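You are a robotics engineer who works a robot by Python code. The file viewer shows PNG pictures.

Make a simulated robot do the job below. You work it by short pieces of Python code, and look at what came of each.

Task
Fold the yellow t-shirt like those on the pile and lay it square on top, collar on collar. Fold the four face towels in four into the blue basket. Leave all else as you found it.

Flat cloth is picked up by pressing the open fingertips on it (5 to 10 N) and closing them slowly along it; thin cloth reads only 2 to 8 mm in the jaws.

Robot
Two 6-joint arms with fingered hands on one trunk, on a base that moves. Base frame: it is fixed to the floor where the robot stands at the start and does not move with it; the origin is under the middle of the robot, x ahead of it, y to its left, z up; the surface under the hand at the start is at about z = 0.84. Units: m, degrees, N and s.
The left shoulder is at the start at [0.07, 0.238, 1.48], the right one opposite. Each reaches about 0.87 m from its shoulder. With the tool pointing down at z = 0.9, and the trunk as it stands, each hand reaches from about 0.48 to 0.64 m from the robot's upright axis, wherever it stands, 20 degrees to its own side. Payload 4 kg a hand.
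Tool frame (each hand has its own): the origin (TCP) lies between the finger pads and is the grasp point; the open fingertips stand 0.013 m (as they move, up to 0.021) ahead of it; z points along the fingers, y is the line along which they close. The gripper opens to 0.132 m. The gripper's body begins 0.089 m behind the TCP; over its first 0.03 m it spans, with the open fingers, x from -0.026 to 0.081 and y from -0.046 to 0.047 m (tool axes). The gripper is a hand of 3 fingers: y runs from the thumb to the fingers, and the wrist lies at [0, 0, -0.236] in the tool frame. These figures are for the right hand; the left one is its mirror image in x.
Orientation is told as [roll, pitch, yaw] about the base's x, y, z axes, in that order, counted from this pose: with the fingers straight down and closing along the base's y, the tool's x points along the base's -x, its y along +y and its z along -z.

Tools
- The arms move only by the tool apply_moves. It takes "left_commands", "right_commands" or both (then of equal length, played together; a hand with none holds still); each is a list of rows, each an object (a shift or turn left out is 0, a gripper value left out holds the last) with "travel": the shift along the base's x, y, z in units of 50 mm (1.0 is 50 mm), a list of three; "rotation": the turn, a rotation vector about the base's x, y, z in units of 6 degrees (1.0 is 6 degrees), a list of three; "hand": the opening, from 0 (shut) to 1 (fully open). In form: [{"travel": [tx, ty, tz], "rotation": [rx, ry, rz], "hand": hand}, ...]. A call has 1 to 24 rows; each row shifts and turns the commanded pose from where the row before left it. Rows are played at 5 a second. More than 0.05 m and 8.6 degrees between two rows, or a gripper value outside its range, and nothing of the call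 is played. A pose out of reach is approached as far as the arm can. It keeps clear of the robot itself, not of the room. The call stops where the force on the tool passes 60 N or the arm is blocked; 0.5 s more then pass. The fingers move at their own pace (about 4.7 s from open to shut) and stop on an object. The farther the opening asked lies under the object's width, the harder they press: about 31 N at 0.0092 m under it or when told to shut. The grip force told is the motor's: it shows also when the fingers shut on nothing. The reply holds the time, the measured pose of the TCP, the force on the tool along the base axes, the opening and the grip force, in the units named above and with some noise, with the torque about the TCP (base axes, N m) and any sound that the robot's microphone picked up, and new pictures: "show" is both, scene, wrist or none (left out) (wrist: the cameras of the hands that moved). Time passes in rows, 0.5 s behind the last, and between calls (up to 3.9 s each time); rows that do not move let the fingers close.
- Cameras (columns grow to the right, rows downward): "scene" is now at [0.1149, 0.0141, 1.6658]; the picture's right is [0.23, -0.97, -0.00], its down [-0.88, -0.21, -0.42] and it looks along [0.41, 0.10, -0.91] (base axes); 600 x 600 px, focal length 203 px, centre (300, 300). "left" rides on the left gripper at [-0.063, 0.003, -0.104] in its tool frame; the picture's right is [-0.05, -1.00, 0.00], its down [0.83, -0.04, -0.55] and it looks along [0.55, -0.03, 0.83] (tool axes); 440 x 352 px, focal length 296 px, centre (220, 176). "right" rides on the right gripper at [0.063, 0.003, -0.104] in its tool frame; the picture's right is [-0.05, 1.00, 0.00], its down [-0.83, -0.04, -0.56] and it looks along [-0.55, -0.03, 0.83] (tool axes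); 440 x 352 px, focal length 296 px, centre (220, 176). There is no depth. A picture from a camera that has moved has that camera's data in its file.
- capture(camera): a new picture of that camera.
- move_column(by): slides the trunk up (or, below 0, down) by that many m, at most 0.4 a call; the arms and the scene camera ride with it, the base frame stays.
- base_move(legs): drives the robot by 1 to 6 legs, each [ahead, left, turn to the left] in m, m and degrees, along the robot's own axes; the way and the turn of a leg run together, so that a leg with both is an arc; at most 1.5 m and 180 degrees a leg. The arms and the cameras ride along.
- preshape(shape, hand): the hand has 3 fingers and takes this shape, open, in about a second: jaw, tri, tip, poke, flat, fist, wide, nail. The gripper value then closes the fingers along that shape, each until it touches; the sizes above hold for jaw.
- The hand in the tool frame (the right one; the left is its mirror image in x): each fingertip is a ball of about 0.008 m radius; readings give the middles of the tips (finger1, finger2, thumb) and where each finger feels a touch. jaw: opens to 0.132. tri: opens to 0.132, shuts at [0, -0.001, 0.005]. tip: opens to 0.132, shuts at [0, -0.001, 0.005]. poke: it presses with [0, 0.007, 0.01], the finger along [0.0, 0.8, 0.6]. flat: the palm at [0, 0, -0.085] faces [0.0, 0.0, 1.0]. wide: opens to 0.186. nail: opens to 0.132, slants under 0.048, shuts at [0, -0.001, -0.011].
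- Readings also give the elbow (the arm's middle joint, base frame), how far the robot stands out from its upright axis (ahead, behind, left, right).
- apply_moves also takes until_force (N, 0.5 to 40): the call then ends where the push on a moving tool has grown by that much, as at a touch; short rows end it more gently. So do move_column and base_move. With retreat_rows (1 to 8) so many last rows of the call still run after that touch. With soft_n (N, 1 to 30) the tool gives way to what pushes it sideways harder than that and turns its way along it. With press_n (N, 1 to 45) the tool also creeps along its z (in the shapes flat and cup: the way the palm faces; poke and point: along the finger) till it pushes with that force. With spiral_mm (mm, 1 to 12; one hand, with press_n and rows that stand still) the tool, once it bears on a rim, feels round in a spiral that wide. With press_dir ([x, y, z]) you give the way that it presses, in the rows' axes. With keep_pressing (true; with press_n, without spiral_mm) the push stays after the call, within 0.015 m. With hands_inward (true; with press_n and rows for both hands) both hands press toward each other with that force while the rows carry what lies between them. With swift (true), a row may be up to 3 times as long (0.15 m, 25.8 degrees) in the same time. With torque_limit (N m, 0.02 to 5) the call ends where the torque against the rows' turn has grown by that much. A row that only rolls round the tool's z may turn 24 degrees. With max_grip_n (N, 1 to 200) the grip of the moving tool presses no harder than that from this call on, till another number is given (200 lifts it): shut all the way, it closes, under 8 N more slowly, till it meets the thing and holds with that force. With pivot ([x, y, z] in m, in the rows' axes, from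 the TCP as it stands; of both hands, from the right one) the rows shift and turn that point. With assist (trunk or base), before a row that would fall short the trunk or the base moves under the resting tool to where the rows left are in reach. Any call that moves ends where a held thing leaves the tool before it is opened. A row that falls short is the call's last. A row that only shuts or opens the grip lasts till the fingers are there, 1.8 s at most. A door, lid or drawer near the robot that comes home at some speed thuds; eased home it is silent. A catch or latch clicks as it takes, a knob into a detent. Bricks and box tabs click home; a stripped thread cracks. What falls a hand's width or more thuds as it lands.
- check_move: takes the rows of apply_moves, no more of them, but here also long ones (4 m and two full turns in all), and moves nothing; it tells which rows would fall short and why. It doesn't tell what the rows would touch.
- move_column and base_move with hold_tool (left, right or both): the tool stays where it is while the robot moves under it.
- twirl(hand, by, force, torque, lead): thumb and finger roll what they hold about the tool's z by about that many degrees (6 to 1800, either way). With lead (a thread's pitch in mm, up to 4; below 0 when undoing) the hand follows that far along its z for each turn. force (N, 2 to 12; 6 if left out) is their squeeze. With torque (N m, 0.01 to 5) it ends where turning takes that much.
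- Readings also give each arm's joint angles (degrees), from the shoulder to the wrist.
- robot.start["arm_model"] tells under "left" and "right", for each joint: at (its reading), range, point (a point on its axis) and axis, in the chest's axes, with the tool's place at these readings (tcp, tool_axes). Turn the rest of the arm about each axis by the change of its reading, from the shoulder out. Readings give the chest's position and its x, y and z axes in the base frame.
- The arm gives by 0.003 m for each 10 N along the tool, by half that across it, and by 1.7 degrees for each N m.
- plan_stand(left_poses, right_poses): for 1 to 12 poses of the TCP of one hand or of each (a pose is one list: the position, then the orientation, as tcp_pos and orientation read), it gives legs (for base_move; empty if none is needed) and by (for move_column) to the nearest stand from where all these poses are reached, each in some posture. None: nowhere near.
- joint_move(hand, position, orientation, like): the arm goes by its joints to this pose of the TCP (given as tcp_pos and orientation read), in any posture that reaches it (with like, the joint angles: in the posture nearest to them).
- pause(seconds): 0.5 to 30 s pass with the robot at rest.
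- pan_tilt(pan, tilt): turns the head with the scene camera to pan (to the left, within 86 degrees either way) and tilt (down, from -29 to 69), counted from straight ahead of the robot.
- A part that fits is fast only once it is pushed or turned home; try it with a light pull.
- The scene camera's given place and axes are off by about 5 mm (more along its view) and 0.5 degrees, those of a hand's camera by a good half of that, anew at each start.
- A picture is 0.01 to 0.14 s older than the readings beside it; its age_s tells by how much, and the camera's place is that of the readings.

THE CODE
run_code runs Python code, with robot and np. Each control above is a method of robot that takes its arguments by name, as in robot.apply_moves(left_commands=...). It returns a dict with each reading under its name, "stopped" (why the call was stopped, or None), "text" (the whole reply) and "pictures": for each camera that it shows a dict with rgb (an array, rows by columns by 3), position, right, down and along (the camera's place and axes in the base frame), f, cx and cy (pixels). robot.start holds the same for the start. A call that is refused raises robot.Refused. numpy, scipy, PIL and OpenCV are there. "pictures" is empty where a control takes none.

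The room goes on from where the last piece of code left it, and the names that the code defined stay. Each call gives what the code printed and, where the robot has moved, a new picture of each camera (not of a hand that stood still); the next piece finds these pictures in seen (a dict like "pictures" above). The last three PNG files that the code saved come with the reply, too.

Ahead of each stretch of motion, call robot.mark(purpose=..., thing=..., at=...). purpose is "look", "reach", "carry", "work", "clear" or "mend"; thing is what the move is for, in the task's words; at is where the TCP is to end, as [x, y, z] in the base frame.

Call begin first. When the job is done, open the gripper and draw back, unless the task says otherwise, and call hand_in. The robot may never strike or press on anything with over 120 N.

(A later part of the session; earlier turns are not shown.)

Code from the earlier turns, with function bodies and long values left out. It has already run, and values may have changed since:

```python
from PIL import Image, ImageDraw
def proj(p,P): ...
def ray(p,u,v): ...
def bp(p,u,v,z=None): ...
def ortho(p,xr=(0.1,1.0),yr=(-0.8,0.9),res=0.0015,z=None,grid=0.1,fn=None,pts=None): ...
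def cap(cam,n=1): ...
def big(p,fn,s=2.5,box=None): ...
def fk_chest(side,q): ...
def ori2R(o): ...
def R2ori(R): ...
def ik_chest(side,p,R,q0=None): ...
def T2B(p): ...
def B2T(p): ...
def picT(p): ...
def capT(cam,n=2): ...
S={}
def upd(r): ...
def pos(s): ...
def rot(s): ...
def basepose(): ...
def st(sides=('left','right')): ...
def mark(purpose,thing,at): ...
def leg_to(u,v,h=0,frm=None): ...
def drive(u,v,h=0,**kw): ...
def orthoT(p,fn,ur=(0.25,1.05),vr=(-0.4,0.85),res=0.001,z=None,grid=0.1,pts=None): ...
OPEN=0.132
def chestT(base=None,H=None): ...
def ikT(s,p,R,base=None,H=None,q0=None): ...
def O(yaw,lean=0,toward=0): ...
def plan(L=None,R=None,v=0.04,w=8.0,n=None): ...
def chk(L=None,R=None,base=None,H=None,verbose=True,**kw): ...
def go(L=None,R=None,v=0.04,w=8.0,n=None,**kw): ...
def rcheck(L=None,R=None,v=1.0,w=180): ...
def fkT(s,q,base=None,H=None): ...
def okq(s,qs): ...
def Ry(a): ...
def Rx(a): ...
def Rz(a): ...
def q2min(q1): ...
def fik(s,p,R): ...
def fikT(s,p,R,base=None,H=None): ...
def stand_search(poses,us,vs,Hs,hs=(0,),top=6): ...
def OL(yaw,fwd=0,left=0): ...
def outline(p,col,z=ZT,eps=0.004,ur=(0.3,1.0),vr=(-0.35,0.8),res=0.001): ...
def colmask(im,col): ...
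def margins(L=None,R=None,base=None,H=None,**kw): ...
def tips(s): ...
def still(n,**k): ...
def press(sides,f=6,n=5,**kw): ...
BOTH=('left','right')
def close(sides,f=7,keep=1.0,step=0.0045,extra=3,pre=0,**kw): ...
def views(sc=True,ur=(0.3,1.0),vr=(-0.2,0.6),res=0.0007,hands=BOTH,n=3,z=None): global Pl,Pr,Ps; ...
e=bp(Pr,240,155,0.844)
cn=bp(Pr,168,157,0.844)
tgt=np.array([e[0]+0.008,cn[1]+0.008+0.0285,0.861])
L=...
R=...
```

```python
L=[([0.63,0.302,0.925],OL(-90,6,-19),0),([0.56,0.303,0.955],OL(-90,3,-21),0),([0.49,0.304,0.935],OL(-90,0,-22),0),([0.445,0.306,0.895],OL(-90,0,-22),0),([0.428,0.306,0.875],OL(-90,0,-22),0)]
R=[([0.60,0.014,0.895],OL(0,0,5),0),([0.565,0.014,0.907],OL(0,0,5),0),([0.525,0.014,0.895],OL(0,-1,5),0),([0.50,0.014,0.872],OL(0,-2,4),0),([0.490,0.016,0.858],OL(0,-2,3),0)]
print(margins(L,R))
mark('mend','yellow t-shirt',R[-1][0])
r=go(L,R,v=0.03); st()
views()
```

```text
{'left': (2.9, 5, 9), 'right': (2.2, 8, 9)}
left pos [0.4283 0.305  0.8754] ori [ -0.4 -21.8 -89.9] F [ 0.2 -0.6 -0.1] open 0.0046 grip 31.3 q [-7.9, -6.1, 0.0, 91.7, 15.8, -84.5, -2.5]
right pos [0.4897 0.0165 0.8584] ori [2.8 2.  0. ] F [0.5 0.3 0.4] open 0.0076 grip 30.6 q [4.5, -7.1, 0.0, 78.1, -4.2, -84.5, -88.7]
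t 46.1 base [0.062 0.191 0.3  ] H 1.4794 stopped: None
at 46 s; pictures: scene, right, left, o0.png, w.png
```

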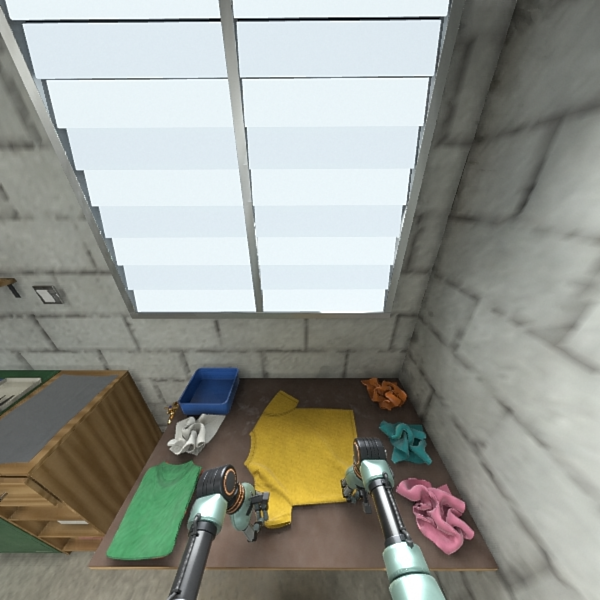

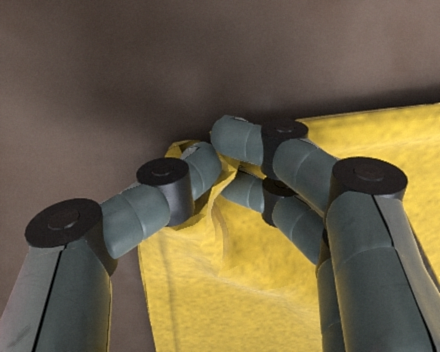

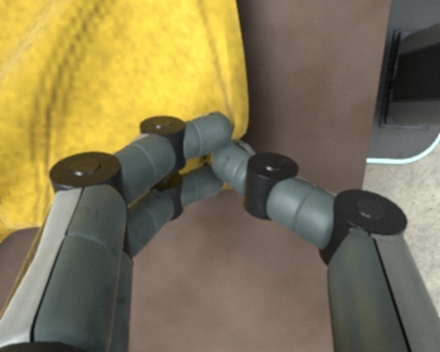

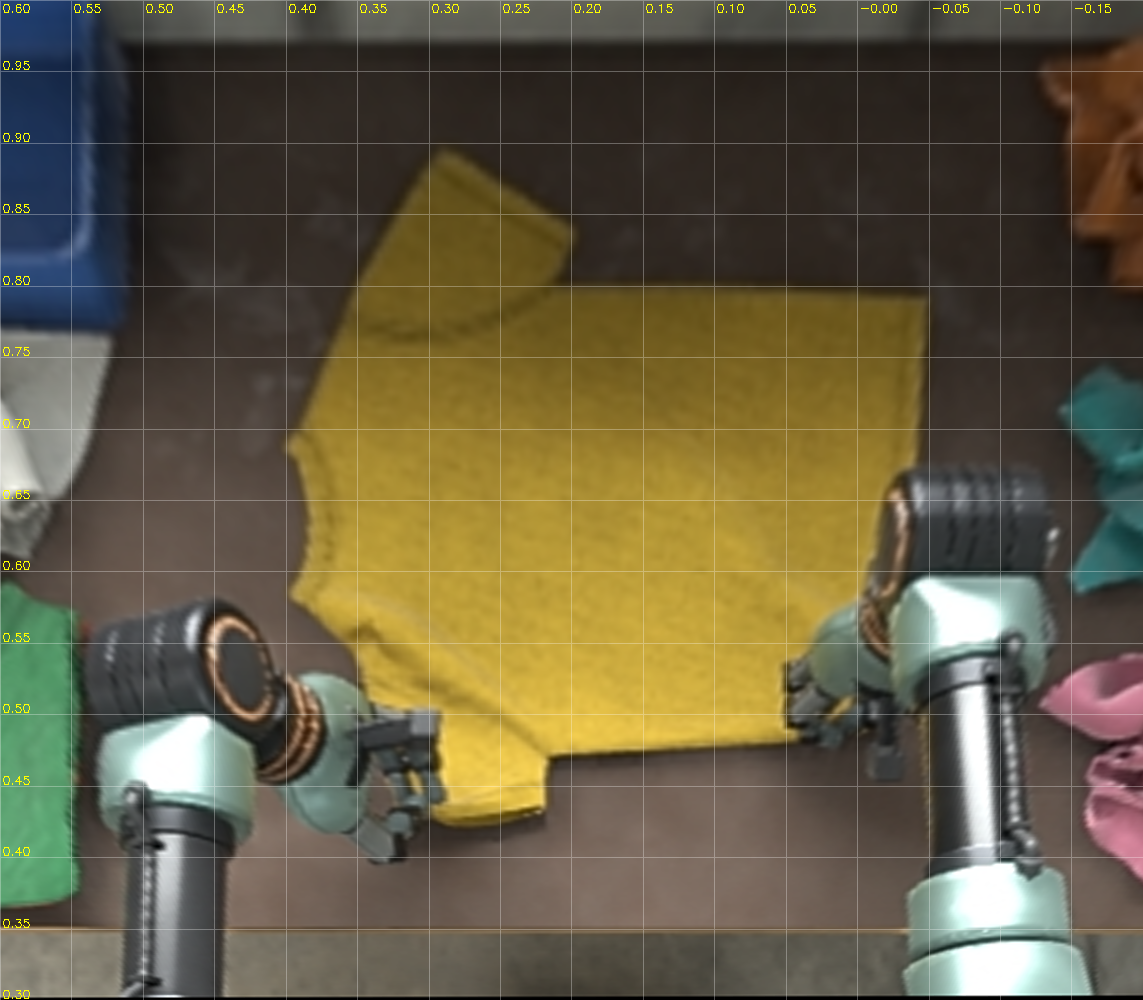

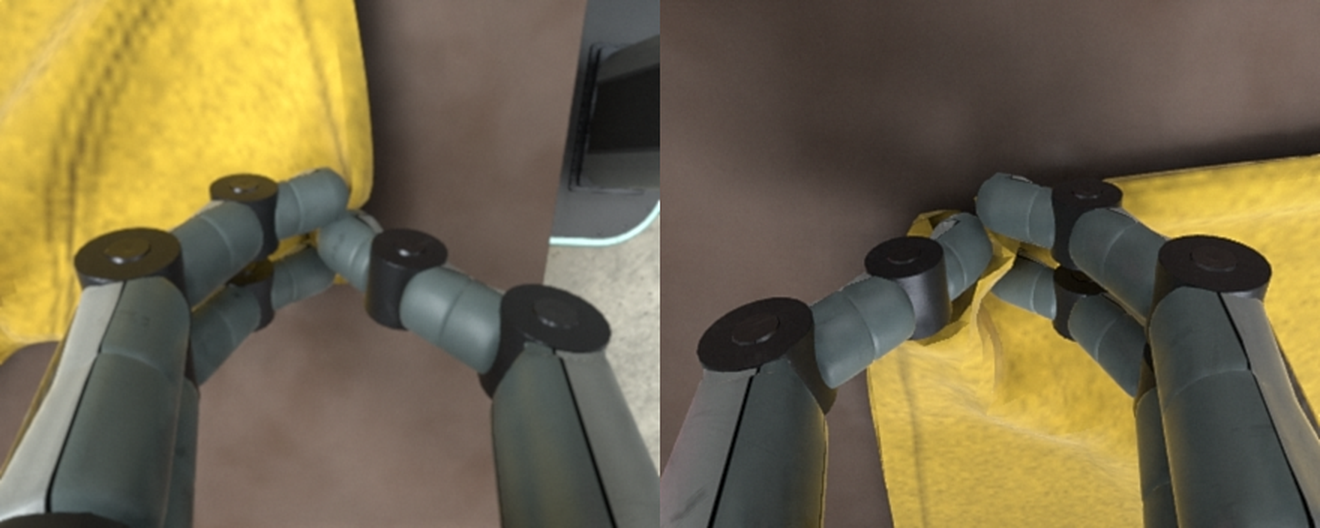

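```python
def spread(sides,g1,keep=1.0,f=2,step=0.0052,**kw):
    n=int(np.ceil(max(g1-S[s+'_opening'] for s in sides)/step)); C={}
    for s in sides:
        g=S[s+'_opening']; y=rot(s)[:,1].copy(); y[2]=0; y/=np.linalg.norm(y)
        k=keep[s] if isinstance(keep,dict) else keep
        C[s+'_commands']=[{'travel':(T2B(-y*k*(g1-g)/2/n)/0.05).tolist(),'hand':float((g+(g1-g)*(i+1)/n)/OPEN)} for i in range(n)]
    if f: kw['press_n']=f
    return upd(robot.apply_moves(**C,**kw))
r=spread(['right'],0.045,f=2.5); st(['right'])
p0=pos('right')
R=[(p0+[0,0,0.018],OL(-8,0,2),0.04),([0.497,-0.012,0.875],OL(-90,2.5,2),0.028)]
c=rcheck(None,R); print(c['text'])
r=go(None,R,w=8.4); st(['right'])
views()
```

```text
right pos [ 0.4895 -0.003   0.858 ] ori [2.8 2.  0. ] F [0.2 0.1 0. ] open 0.0439 grip 0.0 q [4.3, -4.4, 0.0, 78.6, -1.6, -84.8, -89.3]
t 48.2 base [0.062 0.191 0.3  ] H 1.4794 stopped: None
every row is in reach
right fingertips at the last pose, as now bent (base frame): [[0.511, -0.133, 0.87], [0.505, -0.156, 0.87], [0.448, -0.129, 0.87]]
right pos [ 0.4968 -0.0123  0.8751] ori [  2.4   1.7 -90.1] F [-0.3  0.5  0. ] open 0.0294 grip 0.1 q [1.7, -4.1, 0.0, 84.8, -2.5, -84.0, 0.5]
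t 50.8 base [0.062 0.191 0.3  ] H 1.4794 stopped: None
at 51 s; pictures: scene, right, o0.png, w.png
```

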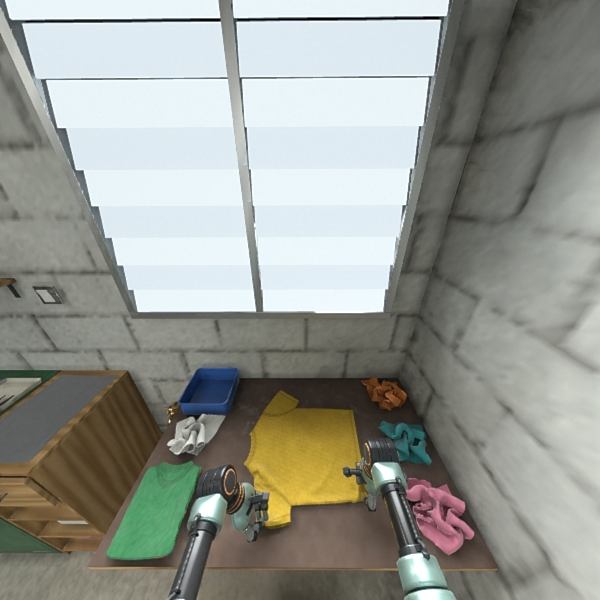

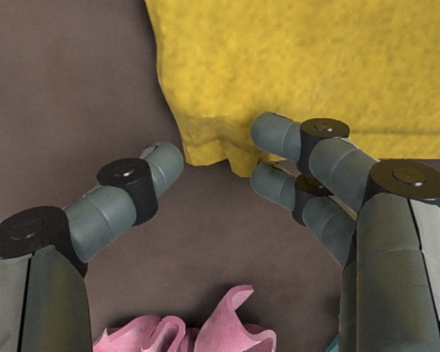

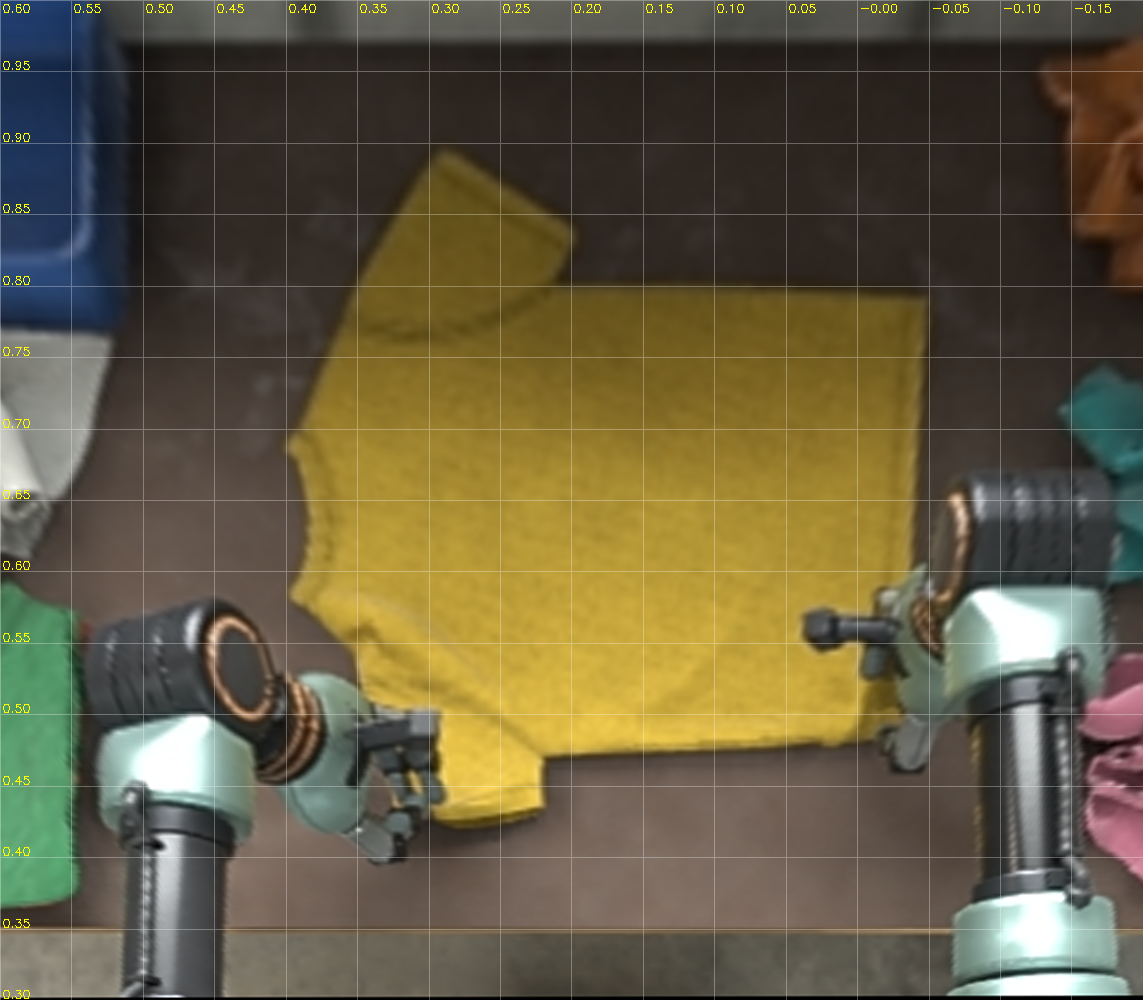

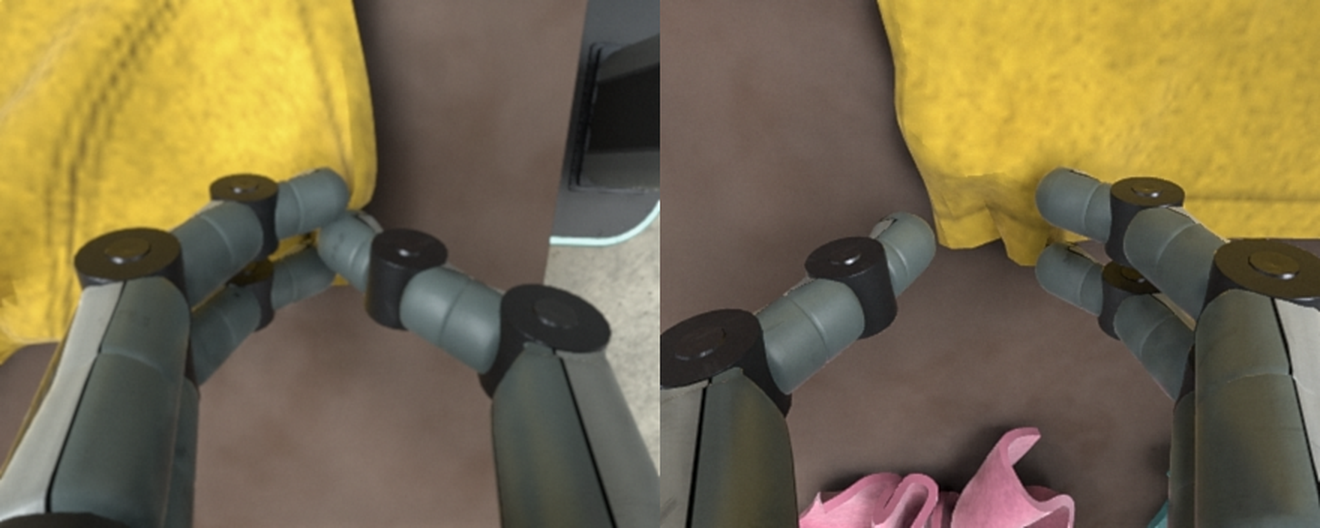

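```python
for uv in [(186,165),(178,130),(160,85),(245,176),(400,160)]: print(bp(Pr,*uv,0.844).round(3))
e=bp(Pr,178,130,0.844)
tgt=np.array([e[0]+0.003+0.023,-0.012,0.861]); print(tgt)
mark('mend','yellow t-shirt',tgt)
r=go(None,[(tgt,OL(-90,3,1),None)],v=0.012)
r=press(['right'],f=9,n=6); st(['right']); print(tips('right').round(4))
pa=capT('right',1)
r=close(['right'],f=9,extra=2); st(['right']); print(S['right_fingertips'])
pb=capT('right',1)
def duo(*ps,fn='w.png',s=1.5):
    im=np.hstack([p['rgb'] for p in ps]); Image.fromarray(im).resize((int(im.shape[1]*s),int(im.shape[0]*s)),Image.LANCZOS).save(fn)
duo(pa,pb)
```

```text
[ 0.479 -0.031  0.844]
[ 0.477 -0.011  0.844]
[0.472 0.012 0.844]
[ 0.51  -0.04   0.844]
[ 0.594 -0.037  0.844]
[ 0.50318403 -0.012       0.861     ]
right pos [ 0.5042 -0.0121  0.8555] ori [  2.6   1.1 -90. ] F [-2.4  0.1 10. ] open 0.0283 grip 0.1 q [3.9, -4.1, 0.0, 78.5, -3.1, -79.8, 0.8]
t 53.0 base [0.062 0.191 0.3  ] H 1.4794 stopped: None
[[ 0.5265 -0.      0.8517]
 [ 0.5255 -0.0245  0.8512]
 [ 0.4811 -0.0123  0.8508]]
right pos [ 0.514  -0.0116  0.8523] ori [  2.7   1.2 -90. ] F [-5.6 -0.2  9.2] open 0.0097 grip 31.0 q [5.9, -4.0, 0.0, 75.5, -2.8, -78.8, 0.9]
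t 55.2 base [0.062 0.191 0.3  ] H 1.4794 stopped: None
[[0.012, 0.0064, 0.0018], [-0.0118, 0.0047, 0.0012], [-0.0005, -0.0056, -0.0006]]
at 55 s; pictures: scene, right, w.png
```

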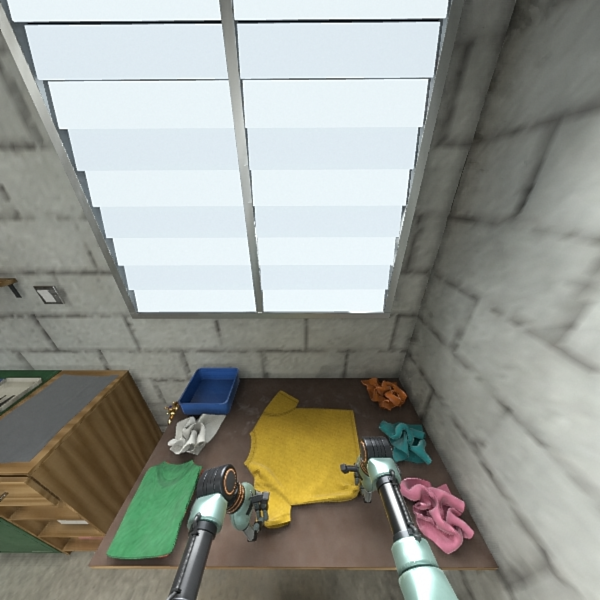

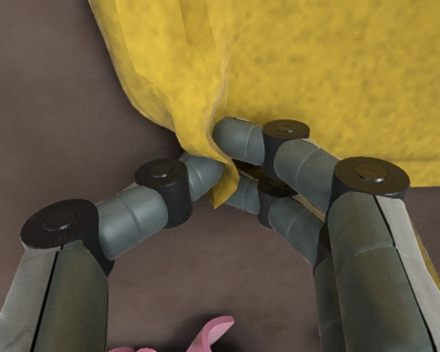

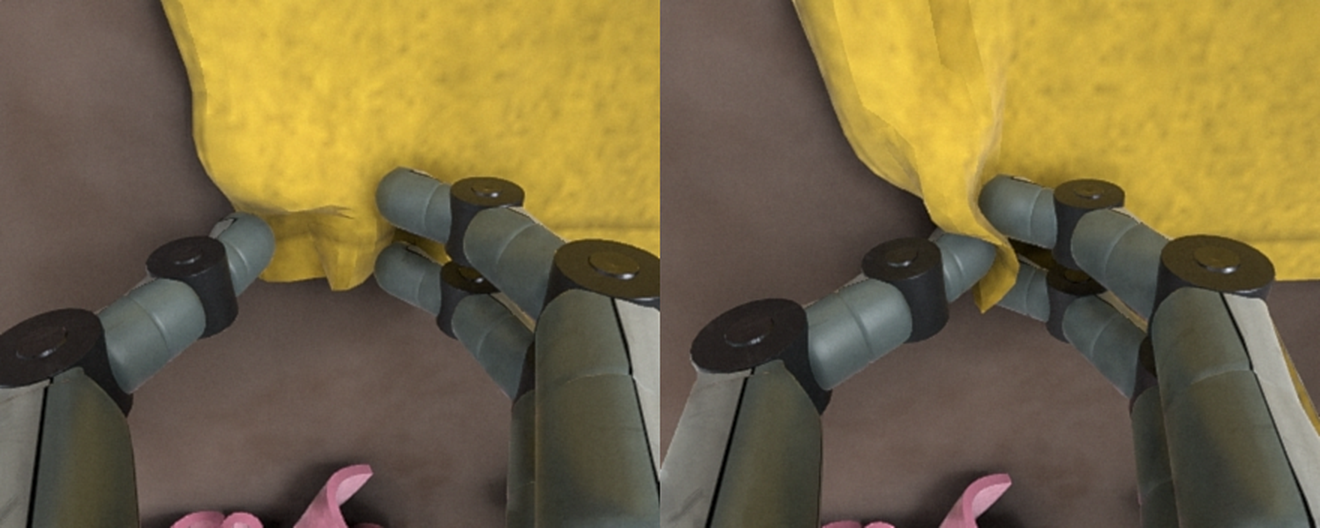

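```python
mark('work','yellow t-shirt',[0.64,0.293,0.87])
L=[([0.44,0.299,0.89],OL(-90,0,-23),0),([0.475,0.294,0.90],OL(-90,-3,-24),0)]
R=[([0.520,-0.012,0.862],OL(-90,-3,2),0),([0.535,-0.012,0.872],OL(-90,-12,3),0)]
print(margins(L,R))
print(fikT('right',R[-1][0],R[-1][1],(0.18,0.191,0))[1])
r=go(L,R,v=0.02); st()
if not r['stopped']:
    r=drive(0.18,0.191,0,hold_tool='right'); st()
views()
```

```text
{'left': (2.6, 0, 3), 'right': (6.0, 0, 3)}
5.670418479141363
left pos [0.4777 0.294  0.8982] ori [ -3.1 -23.9 -89.2] F [ 0.1 -0.2 -0.1] open 0.0046 grip 30.9 q [1.9, -5.9, 0.0, 85.0, 18.1, -89.6, -0.2]
right pos [ 0.5388 -0.0118  0.8686] ori [-12.    2.9 -90.3] F [ 1.   0.2 -0.2] open 0.0083 grip 31.0 q [22.4, -2.5, 0.0, 55.8, 0.8, -90.0, 1.1]
t 57.1 base [0.062 0.191 0.3  ] H 1.4793 stopped: None
left pos [0.5958 0.2915 0.8985] ori [ -3.  -23.9 -89.5] F [ 0.1 -0.3  0.1] open 0.0046 grip 31.3 q [1.9, -5.9, 0.0, 84.9, 18.1, -89.6, -0.2]
right pos [ 0.5386 -0.0113  0.8692] ori [-11.9   2.9 -90.1] F [ 0.9  0.  -0.2] open 0.0083 grip 30.8 q [-1.1, -4.0, 0.0, 85.9, -1.2, -96.6, -0.1]
t 60.5 base [ 0.179  0.191 -0.1  ] H 1.4794 stopped: None
at 61 s; pictures: scene, right, left, o0.png, w.png
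```

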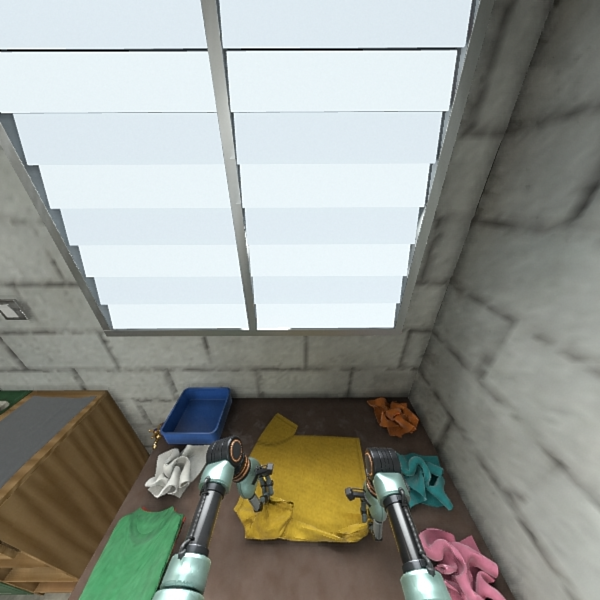

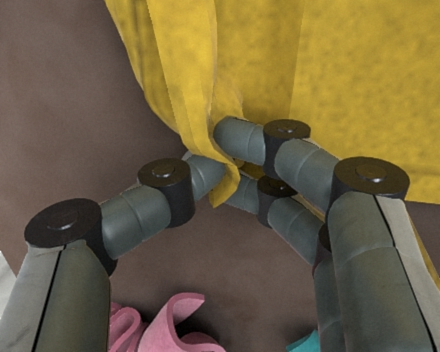

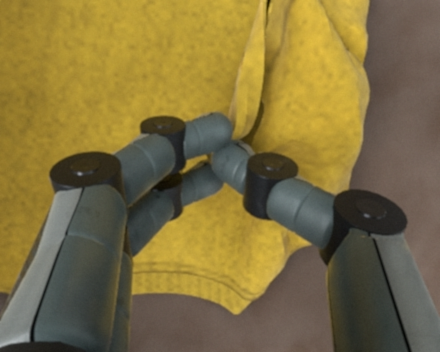

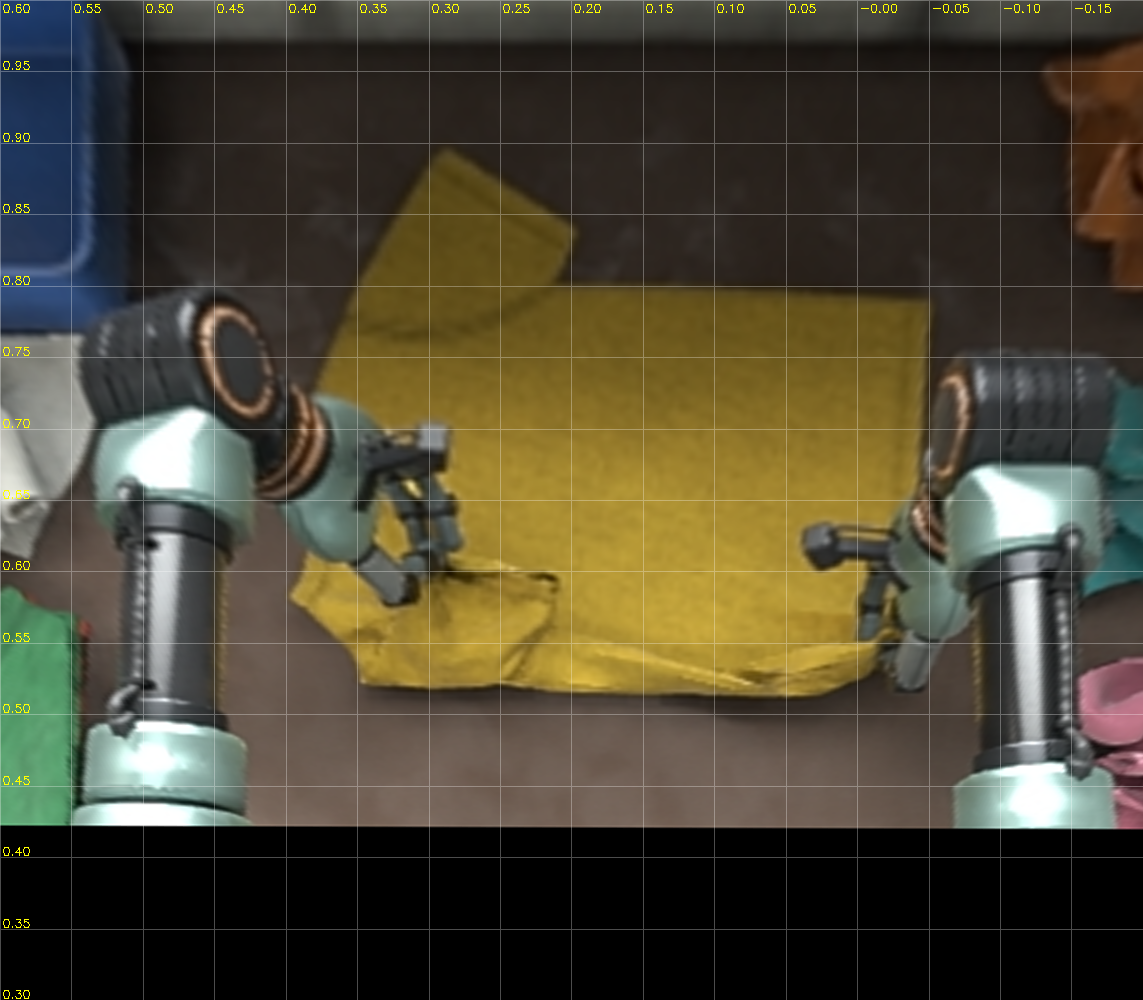

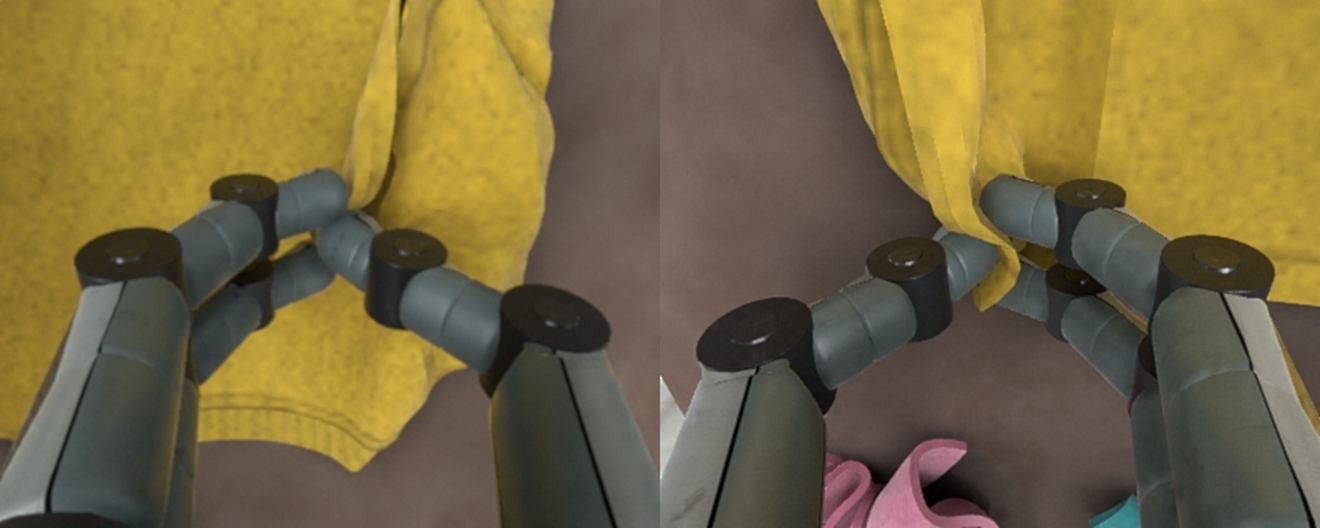

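```python
L=[([0.635,0.292,0.888],OL(-90,-8,-23),0),([0.662,0.292,0.872],OL(-90,-14,-21),0)]
R=[([0.562,-0.013,0.874],OL(-90,-21,3),0),([0.582,-0.014,0.870],OL(-90,-30,3),0)]
print(margins(L,R))
r=go(L,R,v=0.02,w=5); st()
views(ur=(0.42,1.0))
```

```text
{'left': (3.7, 0, 4), 'right': (5.6, 0, 4)}
left pos [0.6615 0.2921 0.8724] ori [-14.8 -21.1 -87.3] F [ 0.1 -0.9  0.6] open 0.0046 grip 30.9 q [27.0, -5.0, 0.0, 45.7, 17.3, -86.3, -0.3]
right pos [ 0.5813 -0.0137  0.8703] ori [-30.    2.7 -90.9] F [2.2 0.4 0. ] open 0.008 grip 30.9 q [23.3, -2.5, 0.0, 49.6, 1.2, -102.7, 1.5]
t 62.1 base [ 0.18   0.191 -0.1  ] H 1.4794 stopped: None
at 63 s; pictures: scene, right, left, o0.png, w.png
```

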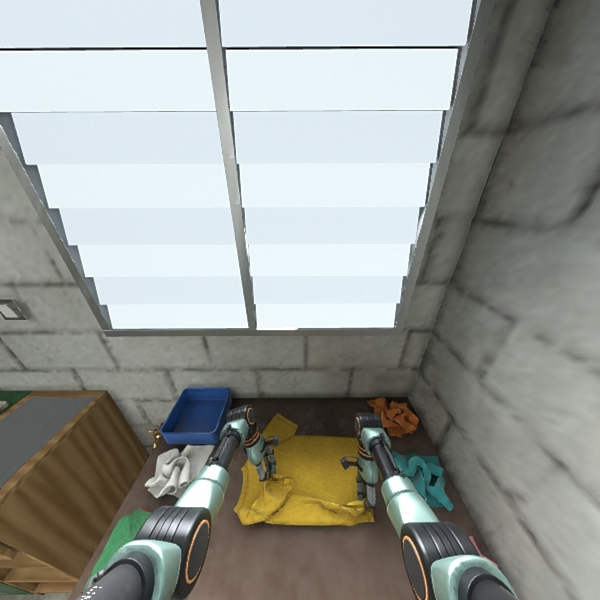

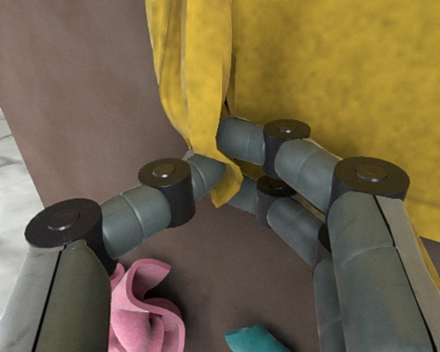

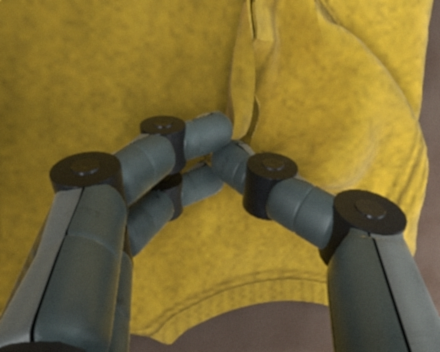

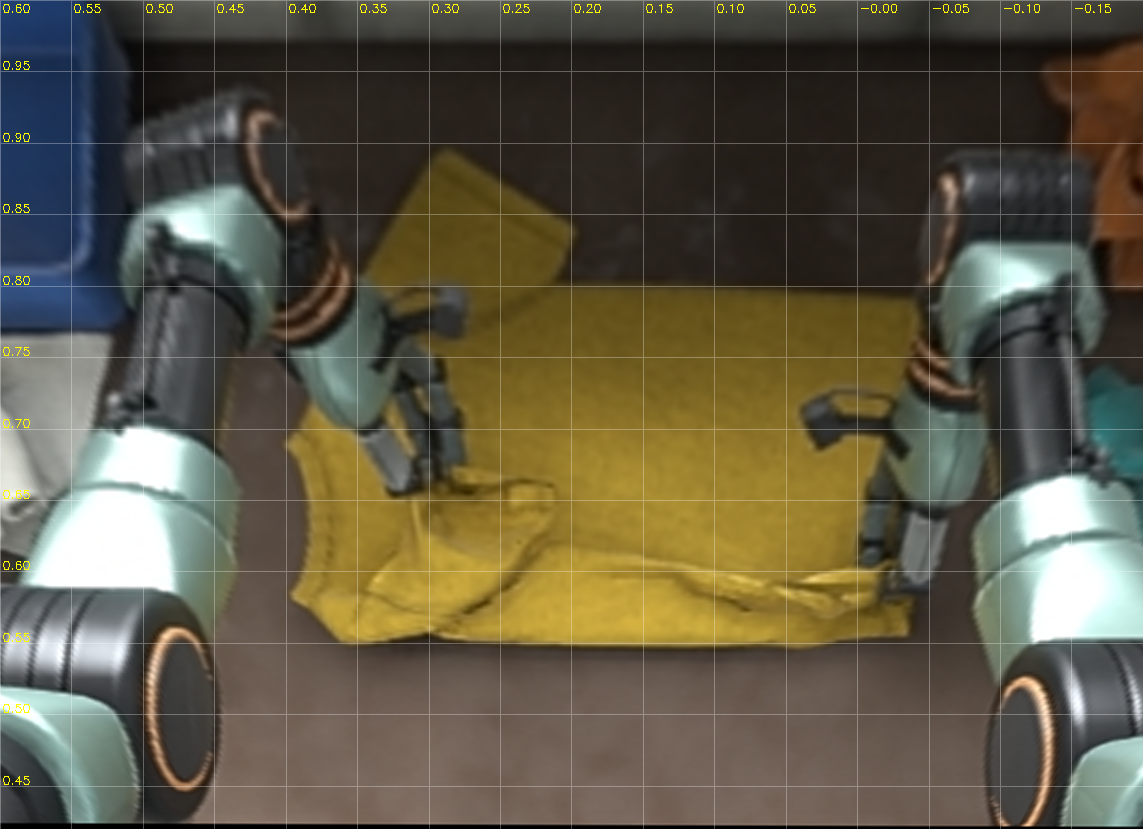

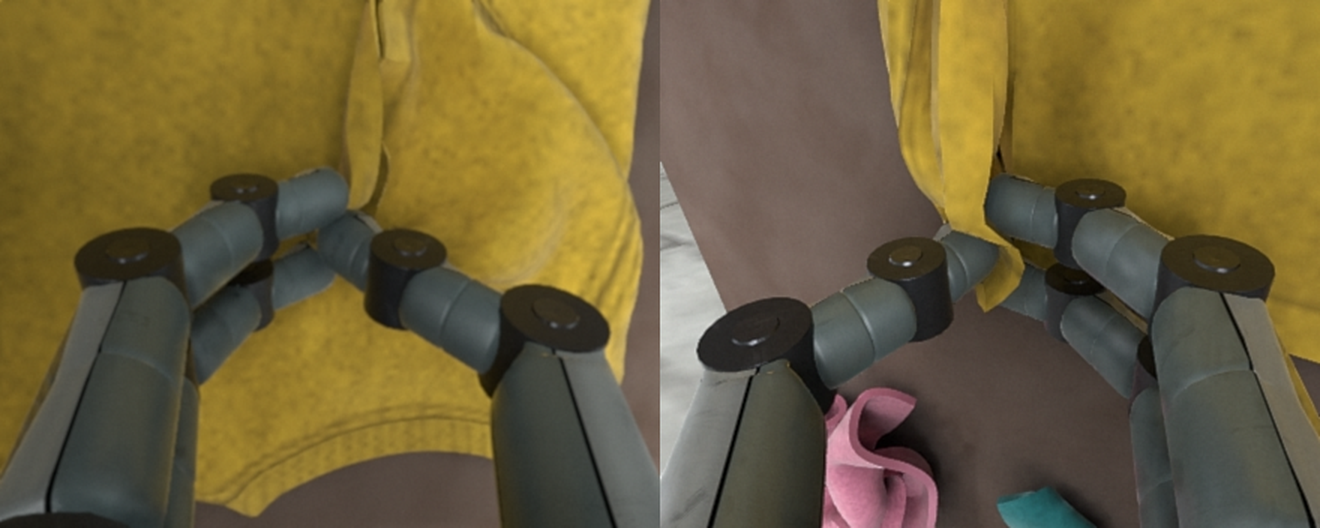

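```python
mark('clear','yellow t-shirt',[0.72,0.292,0.92])
pl0,pr0=pos('left'),pos('right')
L=[(pl0+[0.008,0,-0.002],None,0),(pl0+[0.012,0,0.0],None,0.026),(pl0+[0.04,0,0.004],None,0.035),(pl0+[0.06,0,0.05],OL(-90,-3,-21),0.035)]
R=[(pr0+[0.002,0,0],None,0),(pr0+[0.005,0,0.0],None,0.026),(pr0+[0.04,0,0.003],None,0.035),(pr0+[0.06,0,0.05],OL(-90,-15,3),0.035)]
print(margins(L,R))
r=go(L,R,v=0.025,n=[1,5,3,2]); st()
views(ur=(0.42,1.0))
```

```text
{'left': (-11.5, 2, 5), 'right': (4.1, 2, 5)}
left pos [0.7208 0.2921 0.922 ] ori [ -3.  -20.9 -89.4] F [-0.2 -0.1  0. ] open 0.0336 grip 0.0 q [26.5, -5.5, 0.0, 57.3, 16.1, -85.8, 1.4]
right pos [ 0.6418 -0.0135  0.9208] ori [-14.7   2.9 -90.2] F [ 1.4  0.2 -0.3] open 0.0329 grip 0.1 q [19.6, -3.0, 0.0, 69.0, 0.3, -103.2, 1.0]
t 66.3 base [ 0.179  0.191 -0.1  ] H 1.479 stopped: None
at 66 s; pictures: scene, right, left, o0.png, w.png
```

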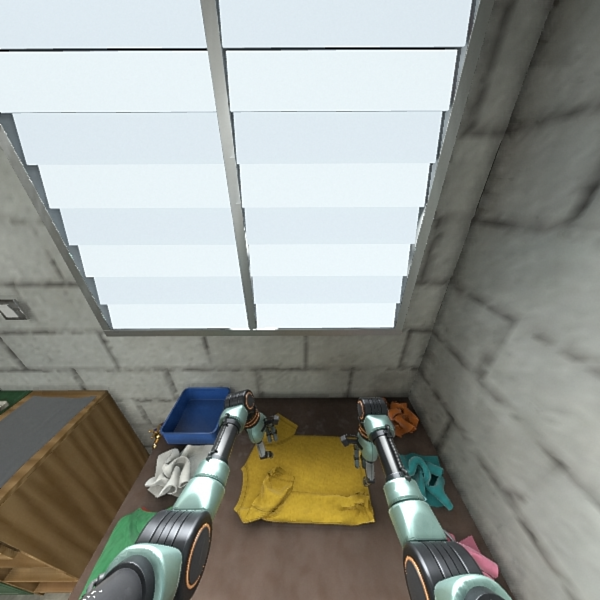

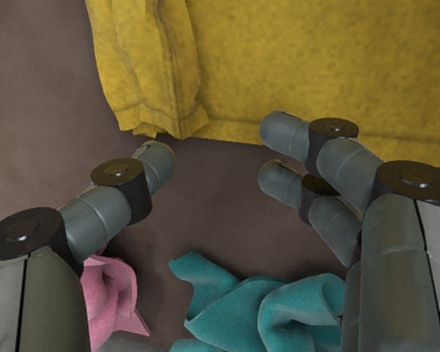

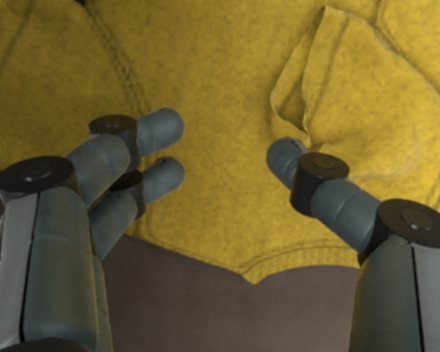

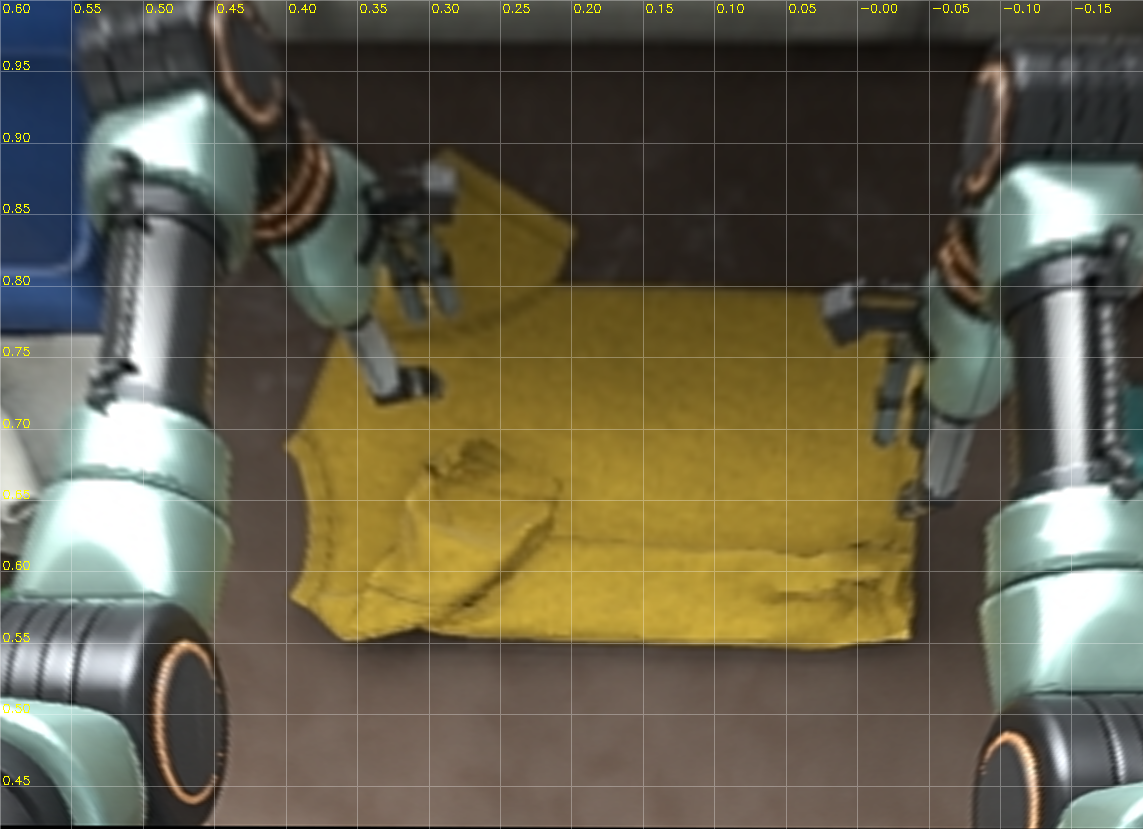

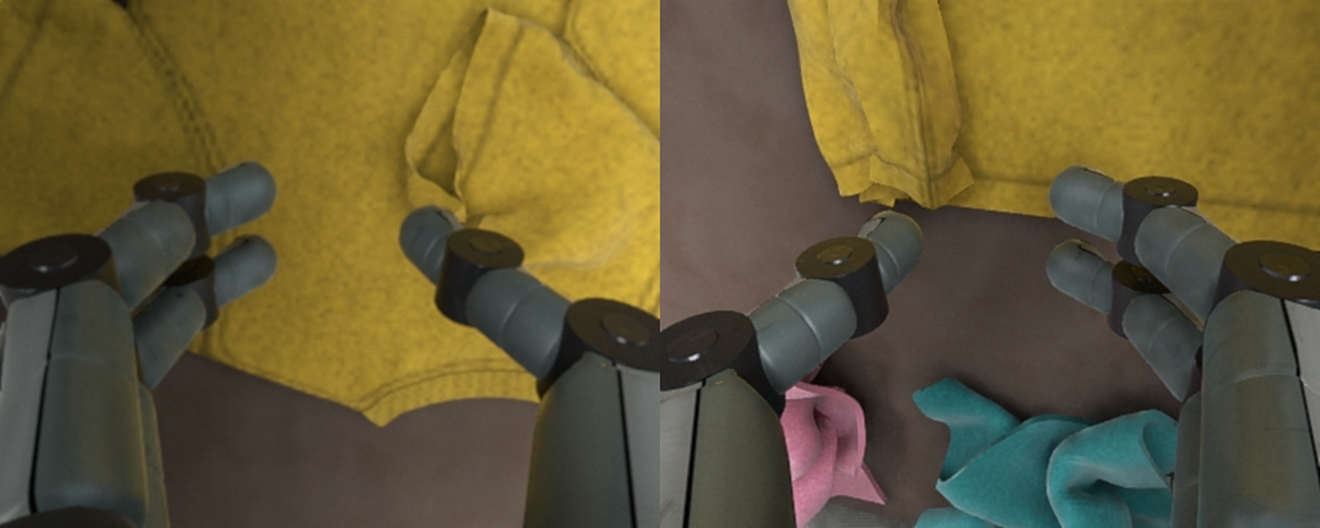

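```python
print(outline(Ps,'yellow').round(3).tolist())
print(outline(Pr,'yellow',z=0.843).round(3).tolist())
poses=[('left',[0.864,0.286,0.856],OL(-90,1,0)),('left',[0.864,0.286,0.90],OL(-90,1,0)),('left',[0.82,0.286,0.90],OL(-90,5,-8)),
       ('right',[0.767,-0.028,0.856],OL(-90,1,0)),('right',[0.755,-0.028,0.854],OL(-90,1,0)),('right',[0.735,-0.028,0.872],OL(-90,12,8))]
for um in (0.2,0.22,0.24):
    print(stand_search(poses,[um],np.arange(0.12,0.2,0.005),np.arange(1.22,1.45,0.01),top=4))
```

```text
[[0.887, 0.278], [0.869, 0.274], [0.845, 0.282], [0.836, 0.294], [0.819, 0.283], [0.779, 0.278], [0.779, 0.297], [0.77, 0.31], [0.779, 0.32], [0.803, 0.327], [0.798, 0.336], [0.79, 0.337], [0.752, 0.321], [0.739, 0.294], [0.727, 0.29], [0.717, 0.334], [0.763, 0.367], [0.693, 0.396], [0.639, 0.383], [0.613, 0.383], [0.59, 0.394], [0.574, 0.387], [0.557, 0.368], [0.552, 0.346], [0.561, 0.298], [0.556, 0.293], [0.545, 0.019], [0.556, -0.038], [0.632, -0.041], [0.647, -0.028], [0.683, -0.045], [0.698, -0.034], [0.686, -0.021], [0.7, -0.009], [0.763, -0.022], [0.766, -0.01], [0.758, 0.013], [0.794, 0.035], [0.8, 0.21], [0.805, 0.213], [0.839, 0.199]]
[[0.753, -0.048], [0.728, 0.038], [0.541, 0.045], [0.536, -0.012], [0.545, -0.038], [0.648, -0.042], [0.647, -0.025], [0.661, -0.017], [0.677, -0.024], [0.7, -0.022], [0.725, -0.046]]
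[(4.5, 0.2, 0.165, 1.28, 0), (4.5, 0.2, 0.165, 1.27, 0), (4.5, 0.2, 0.16, 1.27, 0), (4.4, 0.2, 0.165, 1.29, 0)]
[(2.8, 0.22, 0.16, 1.35, 0), (2.7, 0.22, 0.16, 1.34, 0), (2.7, 0.22, 0.16, 1.33, 0), (2.6, 0.22, 0.165, 1.35, 0)]
[(2.1, 0.24, 0.155, 1.4, 0), (1.9, 0.24, 0.155, 1.39, 0), (1.7, 0.24, 0.155, 1.38, 0), (1.6, 0.24, 0.16, 1.39, 0)]
at 66 s; pictures: none, as the robot has not moved
```

```python
def column(H,**kw):
    r=upd(robot.move_column(by=float(H-S['chest position'][2]),**kw))
    if r['stopped']: print(r['text'])
    return r
def safe_go(L=None,R=None,**kw):
    c=rcheck(L,R)
    if not c['text'].startswith('every'):
        print(c['text']); print(margins(L,R)); raise RuntimeError('out of reach')
    return go(L,R,**kw)
for s in BOTH: print(fikT(s,pos(s),rot(s),H=1.31)[:2])
mark('reach','yellow t-shirt',[0.864,0.286,0.875])
L=[([0.78,0.286,1.06],OL(-90,8,-10),0.03)]; R=[([0.72,-0.01,1.06],OL(-90,8,2),0.03)]
print(margins(L,R), margins(L,R,H=1.31))
```

```text
(array([  28.95182799,   -7.43003684,    0.        ,   83.80980355,
         15.9421256 , -113.6657455 ,   10.27782364]), np.float64(1.3342545004104238))
(array([  24.31419598,   -4.10670988,    0.        ,   92.76190089,
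         -0.54039995, -131.81135921,    1.46636807]), np.float64(-16.81135921295433))
{'left': (-0.3, 3, 4), 'right': (4.0, 3, 4)} {'left': (-6.0, 3, 4), 'right': (-17.9, 1, 4)}
at 66 s; pictures: none, as the robot has not moved
```

```python
L=[([0.81,0.31,1.065],OL(-90,4,-4),0.03)]; R=[([0.73,0.0,1.065],OL(-90,4,2),0.03)]
print(margins(L,R))
r=safe_go(L,R); 
r=drive(0.21,0.165,0)
r=column(1.31); st()
views(ur=(0.42,1.0))
```

```text
{'left': (4.6, 4, 5), 'right': (4.4, 4, 5)}
left pos [0.8415 0.2844 0.8966] ori [  3.8  -3.8 -89.8] F [-0.1 -0.2  0.1] open 0.0306 grip 0.1 q [40.9, -11.6, 0.0, 61.5, -5.7, -98.4, 6.8]
right pos [ 0.7604 -0.0264  0.8956] ori [  3.8   2.2 -89.7] F [-0.2  0.   0. ] open 0.029 grip 0.2 q [24.5, -6.3, 0.0, 89.2, -3.9, -109.7, 0.6]
t 72.6 base [ 0.211  0.164 -0.5  ] H 1.3108 stopped: None
at 73 s; pictures: scene, right, left, o0.png, w.png
```

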